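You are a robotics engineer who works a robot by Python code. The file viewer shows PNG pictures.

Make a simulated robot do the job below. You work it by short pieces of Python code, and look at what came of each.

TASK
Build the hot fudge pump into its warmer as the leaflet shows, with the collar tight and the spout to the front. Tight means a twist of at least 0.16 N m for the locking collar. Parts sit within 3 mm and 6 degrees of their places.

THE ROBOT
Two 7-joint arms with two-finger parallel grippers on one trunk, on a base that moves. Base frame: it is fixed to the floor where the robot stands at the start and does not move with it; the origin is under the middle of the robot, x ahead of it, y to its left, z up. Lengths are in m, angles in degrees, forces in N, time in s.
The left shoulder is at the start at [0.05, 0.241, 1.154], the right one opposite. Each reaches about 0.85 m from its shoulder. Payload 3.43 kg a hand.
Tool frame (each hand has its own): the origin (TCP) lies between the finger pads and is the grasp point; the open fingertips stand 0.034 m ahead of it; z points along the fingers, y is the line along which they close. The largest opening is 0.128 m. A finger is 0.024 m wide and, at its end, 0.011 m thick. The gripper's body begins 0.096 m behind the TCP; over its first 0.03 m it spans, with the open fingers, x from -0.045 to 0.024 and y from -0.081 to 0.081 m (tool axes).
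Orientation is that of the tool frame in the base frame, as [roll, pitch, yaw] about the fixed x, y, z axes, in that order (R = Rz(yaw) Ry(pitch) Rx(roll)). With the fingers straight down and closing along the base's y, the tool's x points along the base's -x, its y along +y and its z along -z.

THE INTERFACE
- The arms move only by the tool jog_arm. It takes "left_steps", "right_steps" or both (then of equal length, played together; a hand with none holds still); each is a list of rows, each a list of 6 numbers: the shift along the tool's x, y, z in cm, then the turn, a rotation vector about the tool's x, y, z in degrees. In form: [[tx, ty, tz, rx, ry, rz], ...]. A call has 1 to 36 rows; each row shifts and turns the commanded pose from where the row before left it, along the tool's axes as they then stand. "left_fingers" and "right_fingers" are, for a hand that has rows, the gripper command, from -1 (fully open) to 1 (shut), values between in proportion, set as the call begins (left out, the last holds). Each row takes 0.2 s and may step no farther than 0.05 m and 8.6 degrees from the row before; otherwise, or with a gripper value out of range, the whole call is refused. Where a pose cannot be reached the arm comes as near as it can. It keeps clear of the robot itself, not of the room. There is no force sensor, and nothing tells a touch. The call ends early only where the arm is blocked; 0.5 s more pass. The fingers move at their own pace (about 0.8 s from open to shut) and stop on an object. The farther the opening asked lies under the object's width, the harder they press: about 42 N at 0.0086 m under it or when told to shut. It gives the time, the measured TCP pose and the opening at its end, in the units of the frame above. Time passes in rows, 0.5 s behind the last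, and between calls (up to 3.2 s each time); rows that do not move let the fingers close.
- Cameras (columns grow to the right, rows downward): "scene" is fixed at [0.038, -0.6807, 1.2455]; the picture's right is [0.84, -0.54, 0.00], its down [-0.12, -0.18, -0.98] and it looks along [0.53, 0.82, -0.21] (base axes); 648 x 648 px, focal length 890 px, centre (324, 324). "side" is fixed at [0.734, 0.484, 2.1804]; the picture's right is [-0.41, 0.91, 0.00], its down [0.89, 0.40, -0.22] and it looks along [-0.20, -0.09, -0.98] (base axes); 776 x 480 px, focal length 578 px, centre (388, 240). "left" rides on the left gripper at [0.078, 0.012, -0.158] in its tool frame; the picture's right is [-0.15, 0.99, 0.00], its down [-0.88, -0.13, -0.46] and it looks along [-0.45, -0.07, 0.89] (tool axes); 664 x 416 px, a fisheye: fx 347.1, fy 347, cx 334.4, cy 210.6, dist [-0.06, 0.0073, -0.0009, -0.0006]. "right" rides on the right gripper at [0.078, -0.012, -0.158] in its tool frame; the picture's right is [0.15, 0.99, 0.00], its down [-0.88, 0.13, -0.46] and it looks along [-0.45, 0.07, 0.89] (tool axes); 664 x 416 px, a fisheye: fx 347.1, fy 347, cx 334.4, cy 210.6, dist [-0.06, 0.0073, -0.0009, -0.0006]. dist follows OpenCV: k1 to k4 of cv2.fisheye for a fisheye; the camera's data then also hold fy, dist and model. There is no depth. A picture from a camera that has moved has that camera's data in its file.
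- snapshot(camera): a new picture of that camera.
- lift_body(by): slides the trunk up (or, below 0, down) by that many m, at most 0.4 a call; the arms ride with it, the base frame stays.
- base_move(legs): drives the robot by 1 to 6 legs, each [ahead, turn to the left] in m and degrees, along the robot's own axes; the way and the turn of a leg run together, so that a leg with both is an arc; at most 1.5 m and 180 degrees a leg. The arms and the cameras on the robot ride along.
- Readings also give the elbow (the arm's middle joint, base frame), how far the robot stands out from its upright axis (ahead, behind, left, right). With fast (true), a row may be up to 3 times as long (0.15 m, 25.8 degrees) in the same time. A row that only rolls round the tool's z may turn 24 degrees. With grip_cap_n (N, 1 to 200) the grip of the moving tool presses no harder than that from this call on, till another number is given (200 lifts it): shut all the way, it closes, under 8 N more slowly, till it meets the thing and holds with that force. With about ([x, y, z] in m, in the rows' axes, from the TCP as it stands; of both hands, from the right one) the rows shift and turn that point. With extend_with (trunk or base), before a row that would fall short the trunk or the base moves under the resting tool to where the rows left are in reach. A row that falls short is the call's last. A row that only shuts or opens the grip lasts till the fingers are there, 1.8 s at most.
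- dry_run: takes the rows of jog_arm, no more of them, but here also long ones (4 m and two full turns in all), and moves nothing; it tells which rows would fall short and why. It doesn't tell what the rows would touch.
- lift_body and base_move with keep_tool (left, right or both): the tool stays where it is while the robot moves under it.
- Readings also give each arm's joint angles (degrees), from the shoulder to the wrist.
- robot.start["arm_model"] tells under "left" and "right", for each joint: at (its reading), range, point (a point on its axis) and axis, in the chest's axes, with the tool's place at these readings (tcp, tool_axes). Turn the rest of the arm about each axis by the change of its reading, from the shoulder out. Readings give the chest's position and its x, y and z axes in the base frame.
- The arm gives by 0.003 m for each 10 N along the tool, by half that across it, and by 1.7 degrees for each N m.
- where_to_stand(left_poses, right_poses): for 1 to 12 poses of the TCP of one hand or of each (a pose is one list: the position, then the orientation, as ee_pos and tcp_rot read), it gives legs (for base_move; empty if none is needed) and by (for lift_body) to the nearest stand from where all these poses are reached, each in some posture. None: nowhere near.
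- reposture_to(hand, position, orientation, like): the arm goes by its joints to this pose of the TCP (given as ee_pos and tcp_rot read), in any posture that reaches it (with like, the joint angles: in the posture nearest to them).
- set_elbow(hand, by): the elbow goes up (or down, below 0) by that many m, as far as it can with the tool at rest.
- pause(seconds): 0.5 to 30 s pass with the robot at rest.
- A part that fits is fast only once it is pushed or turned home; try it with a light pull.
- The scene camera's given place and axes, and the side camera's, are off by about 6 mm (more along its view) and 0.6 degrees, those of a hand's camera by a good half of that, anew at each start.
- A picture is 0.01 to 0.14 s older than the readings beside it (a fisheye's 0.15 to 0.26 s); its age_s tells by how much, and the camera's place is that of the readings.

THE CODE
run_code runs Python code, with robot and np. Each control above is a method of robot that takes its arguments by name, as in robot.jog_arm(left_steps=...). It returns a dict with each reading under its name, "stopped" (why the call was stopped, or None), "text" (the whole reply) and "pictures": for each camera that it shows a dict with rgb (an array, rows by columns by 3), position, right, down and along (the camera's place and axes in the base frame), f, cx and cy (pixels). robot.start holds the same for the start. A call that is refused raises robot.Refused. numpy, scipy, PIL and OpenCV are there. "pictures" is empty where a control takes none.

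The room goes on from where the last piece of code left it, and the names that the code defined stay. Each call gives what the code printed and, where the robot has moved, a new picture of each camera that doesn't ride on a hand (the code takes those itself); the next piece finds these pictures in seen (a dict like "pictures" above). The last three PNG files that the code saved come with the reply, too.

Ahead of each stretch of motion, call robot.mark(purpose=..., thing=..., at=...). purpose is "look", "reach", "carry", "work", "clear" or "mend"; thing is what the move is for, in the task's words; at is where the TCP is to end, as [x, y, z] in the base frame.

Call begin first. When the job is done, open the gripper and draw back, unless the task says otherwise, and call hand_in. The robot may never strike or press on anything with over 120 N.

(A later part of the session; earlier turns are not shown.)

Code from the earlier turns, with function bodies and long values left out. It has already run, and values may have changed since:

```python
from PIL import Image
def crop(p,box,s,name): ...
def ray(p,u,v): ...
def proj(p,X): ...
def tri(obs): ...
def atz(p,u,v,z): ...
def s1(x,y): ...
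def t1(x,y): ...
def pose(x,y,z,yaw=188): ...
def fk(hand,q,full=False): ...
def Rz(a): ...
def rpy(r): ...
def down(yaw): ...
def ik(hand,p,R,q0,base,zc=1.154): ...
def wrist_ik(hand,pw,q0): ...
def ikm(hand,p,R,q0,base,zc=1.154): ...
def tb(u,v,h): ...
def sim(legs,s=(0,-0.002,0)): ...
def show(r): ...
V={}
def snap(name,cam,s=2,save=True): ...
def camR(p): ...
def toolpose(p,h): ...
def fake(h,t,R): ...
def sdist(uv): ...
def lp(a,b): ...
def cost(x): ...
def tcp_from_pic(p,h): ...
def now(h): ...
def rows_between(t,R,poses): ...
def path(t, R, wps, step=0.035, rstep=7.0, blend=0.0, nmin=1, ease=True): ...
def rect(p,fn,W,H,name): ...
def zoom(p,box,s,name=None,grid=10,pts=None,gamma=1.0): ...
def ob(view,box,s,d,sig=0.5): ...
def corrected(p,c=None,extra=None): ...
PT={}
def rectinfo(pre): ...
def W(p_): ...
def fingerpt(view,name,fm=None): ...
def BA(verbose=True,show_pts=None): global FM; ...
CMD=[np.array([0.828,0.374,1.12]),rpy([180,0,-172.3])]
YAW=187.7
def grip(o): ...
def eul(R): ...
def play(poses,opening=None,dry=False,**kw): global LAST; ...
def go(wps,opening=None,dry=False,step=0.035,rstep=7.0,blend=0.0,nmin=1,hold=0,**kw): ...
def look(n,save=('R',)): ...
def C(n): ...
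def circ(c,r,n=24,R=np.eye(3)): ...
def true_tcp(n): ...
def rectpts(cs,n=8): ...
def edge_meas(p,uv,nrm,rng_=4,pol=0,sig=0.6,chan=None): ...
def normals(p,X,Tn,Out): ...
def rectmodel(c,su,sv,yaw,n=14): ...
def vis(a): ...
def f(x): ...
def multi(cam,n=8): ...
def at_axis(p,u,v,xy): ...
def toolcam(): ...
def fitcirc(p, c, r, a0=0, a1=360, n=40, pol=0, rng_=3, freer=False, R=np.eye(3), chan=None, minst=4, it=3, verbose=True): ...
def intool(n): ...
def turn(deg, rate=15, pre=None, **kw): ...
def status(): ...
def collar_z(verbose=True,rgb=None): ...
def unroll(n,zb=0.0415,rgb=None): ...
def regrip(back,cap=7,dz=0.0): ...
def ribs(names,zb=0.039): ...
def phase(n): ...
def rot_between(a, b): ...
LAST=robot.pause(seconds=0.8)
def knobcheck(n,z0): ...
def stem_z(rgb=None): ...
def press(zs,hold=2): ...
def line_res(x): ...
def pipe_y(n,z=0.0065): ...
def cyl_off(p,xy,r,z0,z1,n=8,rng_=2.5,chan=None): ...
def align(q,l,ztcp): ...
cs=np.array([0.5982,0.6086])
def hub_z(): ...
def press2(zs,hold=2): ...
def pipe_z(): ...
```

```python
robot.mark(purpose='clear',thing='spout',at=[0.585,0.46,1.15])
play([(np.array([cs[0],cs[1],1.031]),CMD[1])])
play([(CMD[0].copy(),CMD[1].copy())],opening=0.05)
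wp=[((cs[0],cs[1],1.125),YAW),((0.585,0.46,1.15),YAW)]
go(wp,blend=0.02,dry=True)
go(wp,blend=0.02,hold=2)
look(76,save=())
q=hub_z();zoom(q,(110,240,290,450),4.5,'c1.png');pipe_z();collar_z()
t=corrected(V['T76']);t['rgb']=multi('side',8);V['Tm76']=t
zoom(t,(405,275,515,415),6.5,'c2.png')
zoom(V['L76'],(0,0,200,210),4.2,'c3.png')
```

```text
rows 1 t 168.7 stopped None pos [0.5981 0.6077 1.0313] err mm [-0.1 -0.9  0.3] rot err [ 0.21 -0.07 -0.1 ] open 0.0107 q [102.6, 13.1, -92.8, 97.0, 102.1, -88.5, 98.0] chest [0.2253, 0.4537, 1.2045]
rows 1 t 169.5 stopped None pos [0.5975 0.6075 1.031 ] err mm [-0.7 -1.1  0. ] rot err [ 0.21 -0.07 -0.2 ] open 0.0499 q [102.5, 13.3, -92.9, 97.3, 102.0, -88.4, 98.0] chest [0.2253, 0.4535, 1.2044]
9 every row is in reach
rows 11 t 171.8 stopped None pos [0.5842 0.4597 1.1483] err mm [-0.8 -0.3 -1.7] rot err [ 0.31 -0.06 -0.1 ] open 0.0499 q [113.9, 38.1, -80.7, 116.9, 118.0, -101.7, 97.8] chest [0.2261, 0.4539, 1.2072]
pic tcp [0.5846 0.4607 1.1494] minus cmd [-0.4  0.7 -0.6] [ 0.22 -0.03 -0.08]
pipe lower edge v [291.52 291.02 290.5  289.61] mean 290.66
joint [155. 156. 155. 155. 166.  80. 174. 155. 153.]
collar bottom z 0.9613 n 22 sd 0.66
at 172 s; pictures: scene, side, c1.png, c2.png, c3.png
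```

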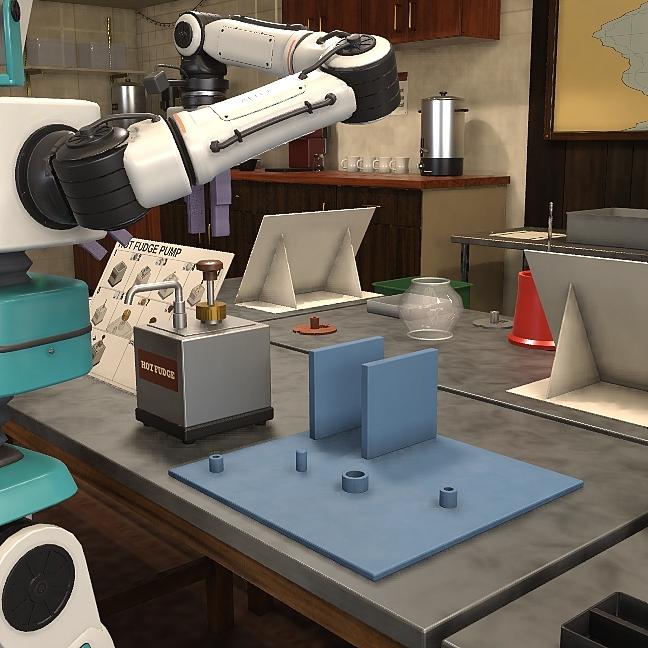

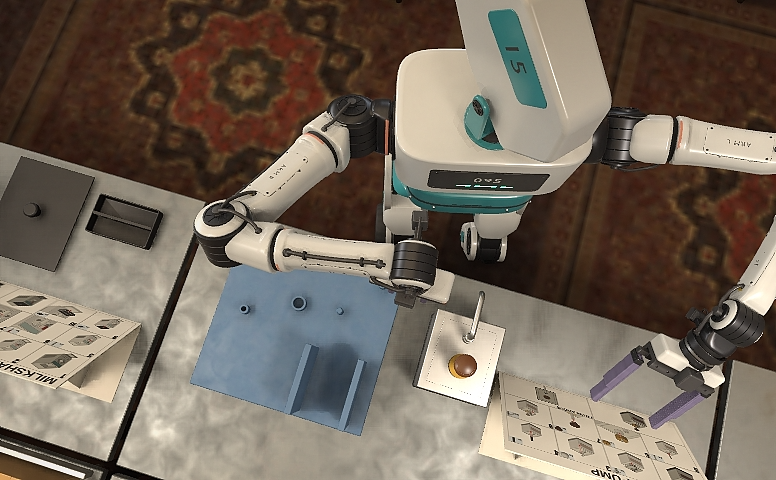

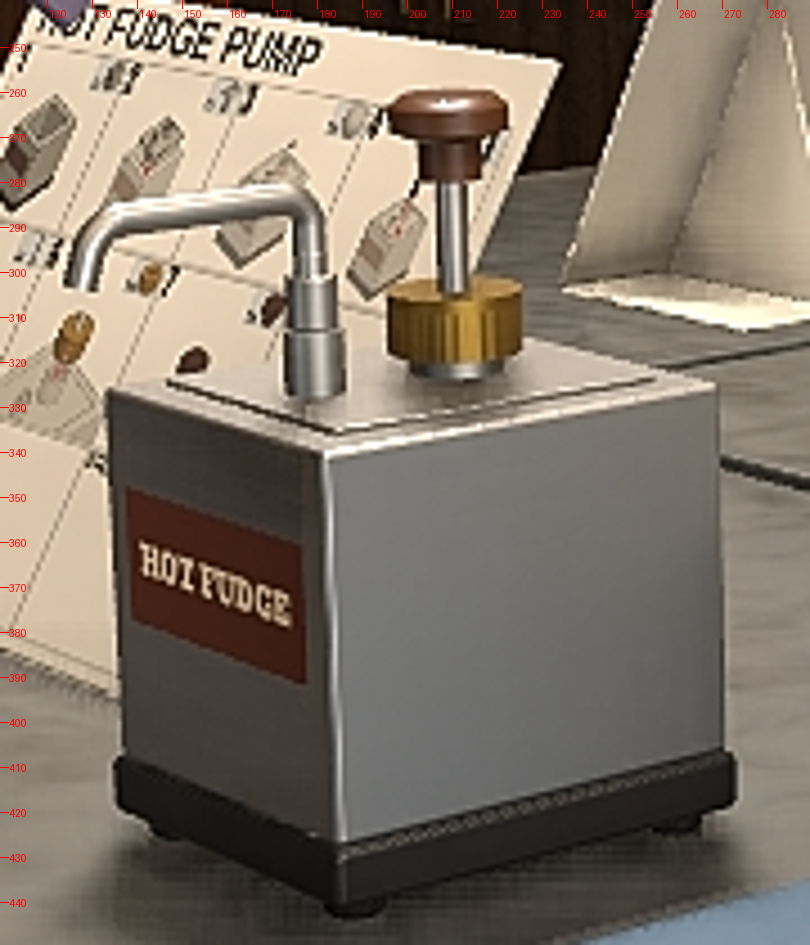

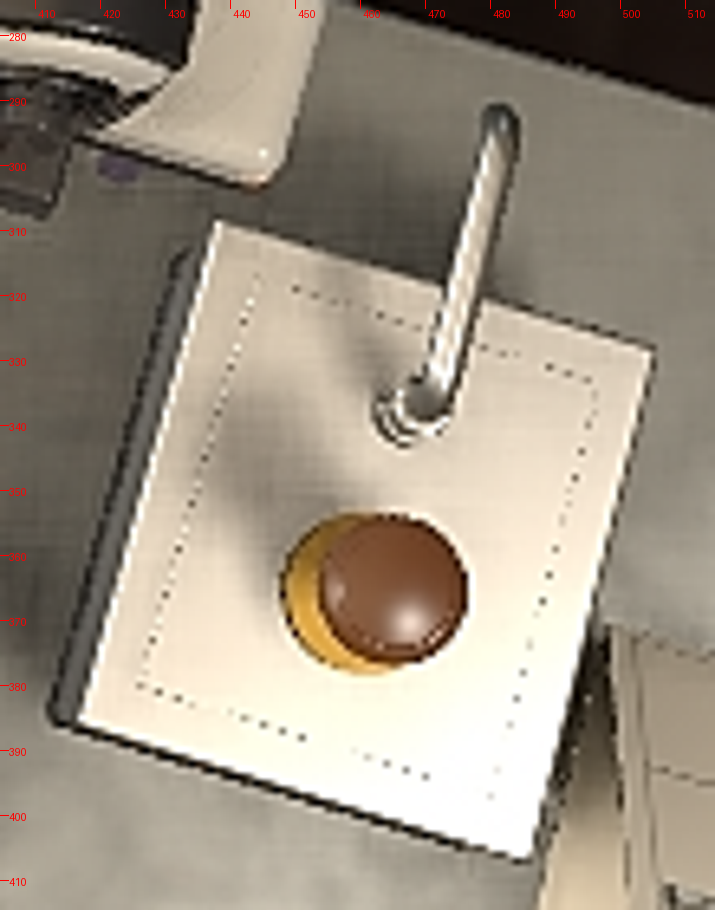

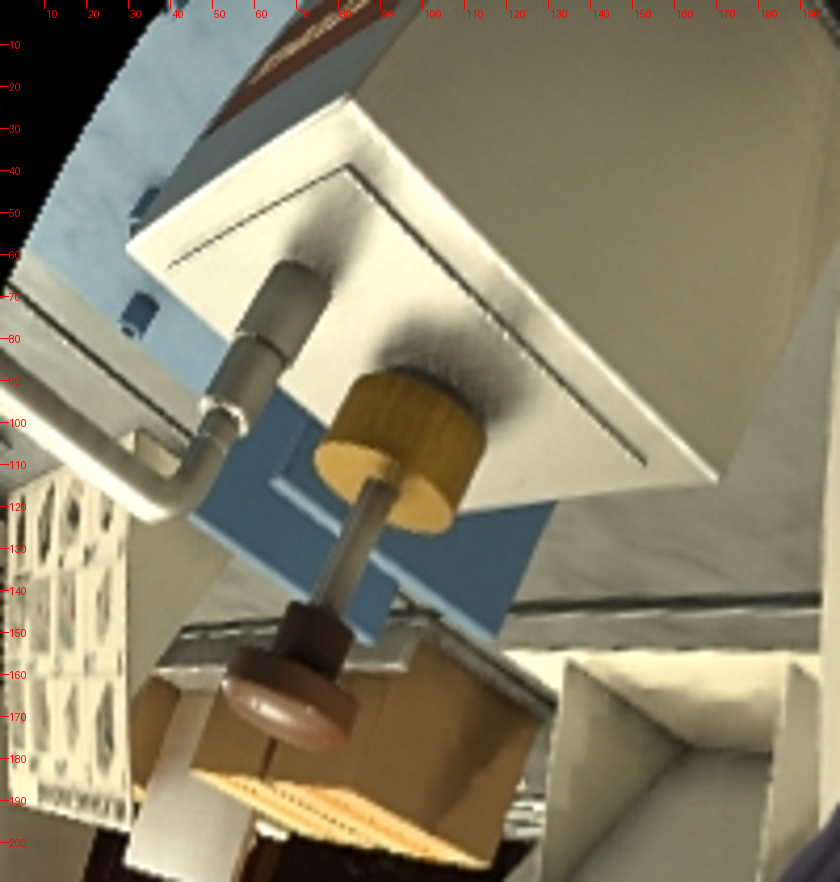

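```python
t=V['Tm76']
a=atz(t,480.4,298,1.0245);b=atz(t,472.2,331,1.0245);d=a-b
print('spout heading',np.degrees(np.arctan2(d[1],d[0]))%360)
for k,(u,v) in dict(wFR=(437.8,308.5),wFL=(505.3,328.3),wBL=(486,406.7),wBR=(416.5,386)).items(): print(k,atz(t,u,v,0.95).round(4),PT[k])
Image.fromarray(np.hstack([V['S0']['rgb'],V['S76']['rgb']])).save('c1.png')
Image.fromarray(np.vstack([V['T0']['rgb'],V['T76']['rgb']])).save('c2.png')
zoom(t,(470,360,720,480),5,grid=0).rotate(165,expand=True).save('c3.png')
print(LAST['left_opening'],LAST['right_opening'],LAST['left_ee_pos'],LAST['right_ee_pos'])
```

```text
spout heading 188.5978094508636
wFR [0.5688 0.5291 0.95  ] [0.5686 0.5291 0.9506]
wFL [0.5481 0.6763 0.95  ] [0.548  0.6769 0.9497]
wBL [0.7135 0.6997 0.95  ] [0.7136 0.6996 0.9501]
wBR [0.7348 0.5525 0.95  ] [0.734  0.5518 0.9502]
0.128 0.0499 [0.5909, 0.9252, 1.0709] [0.5842, 0.4597, 1.1483]
at 172 s; pictures: c1.png, c2.png, c3.png
```

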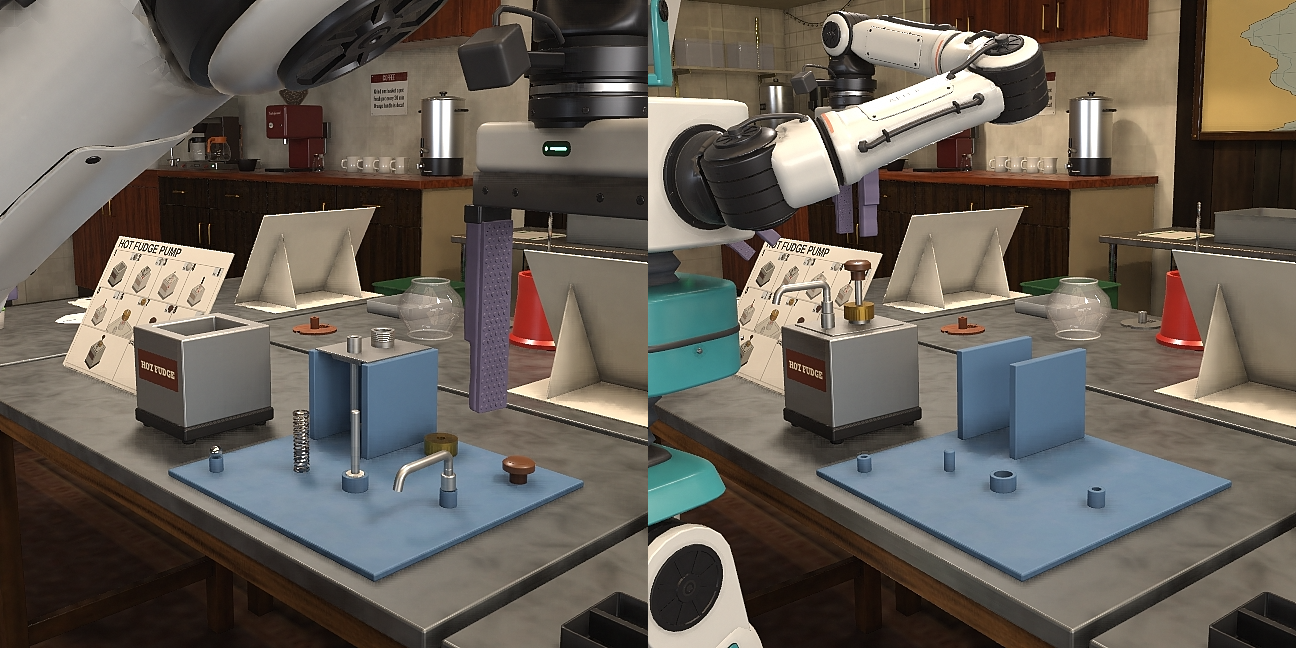

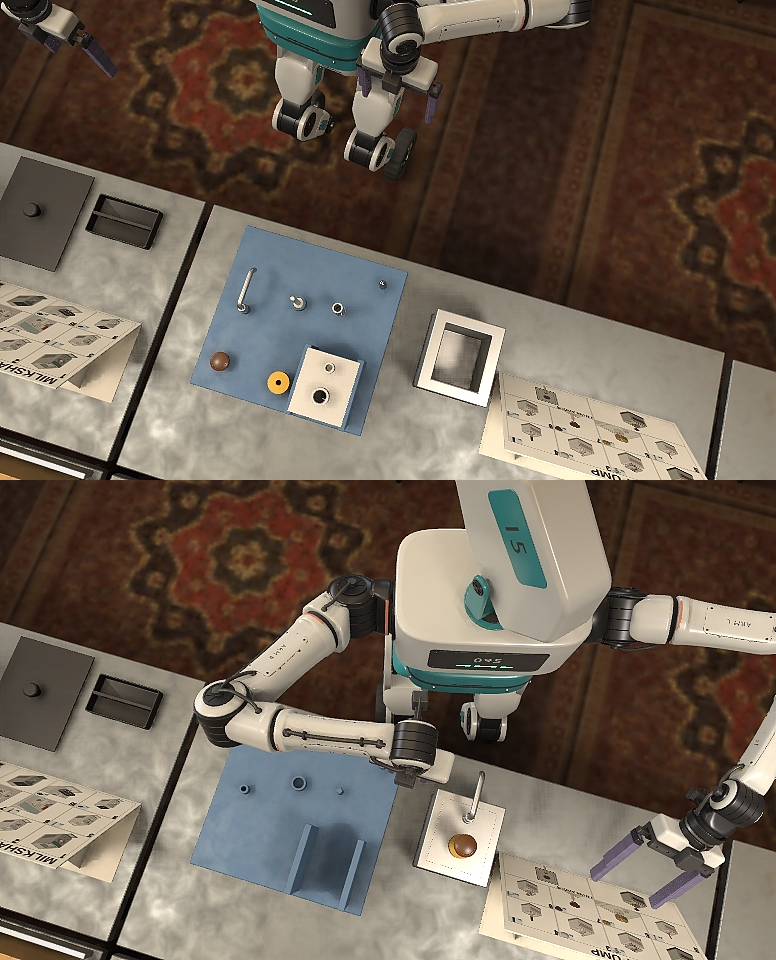

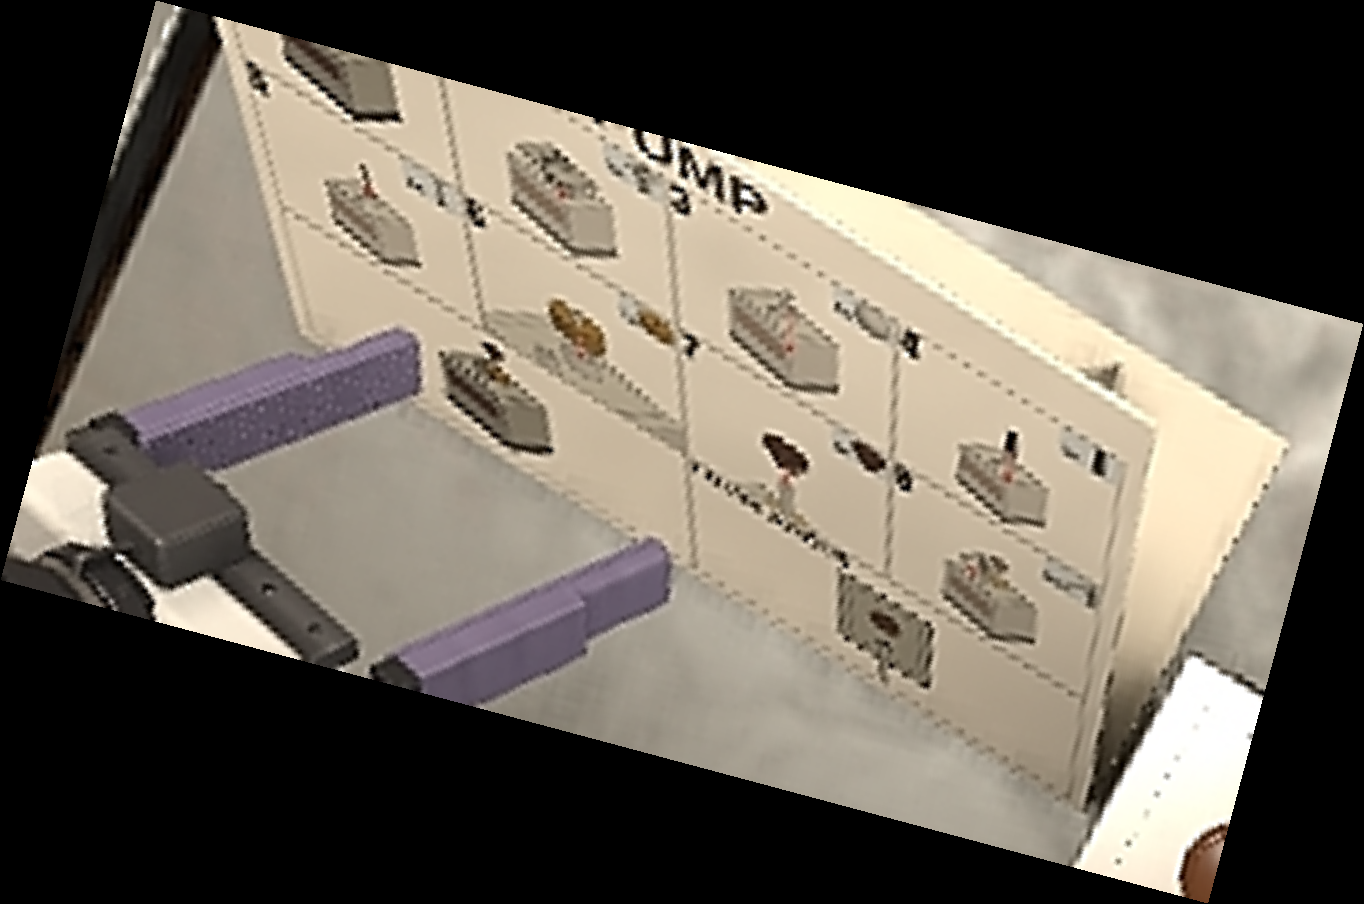

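Request:
hand_in()

```text
Handed in.
```

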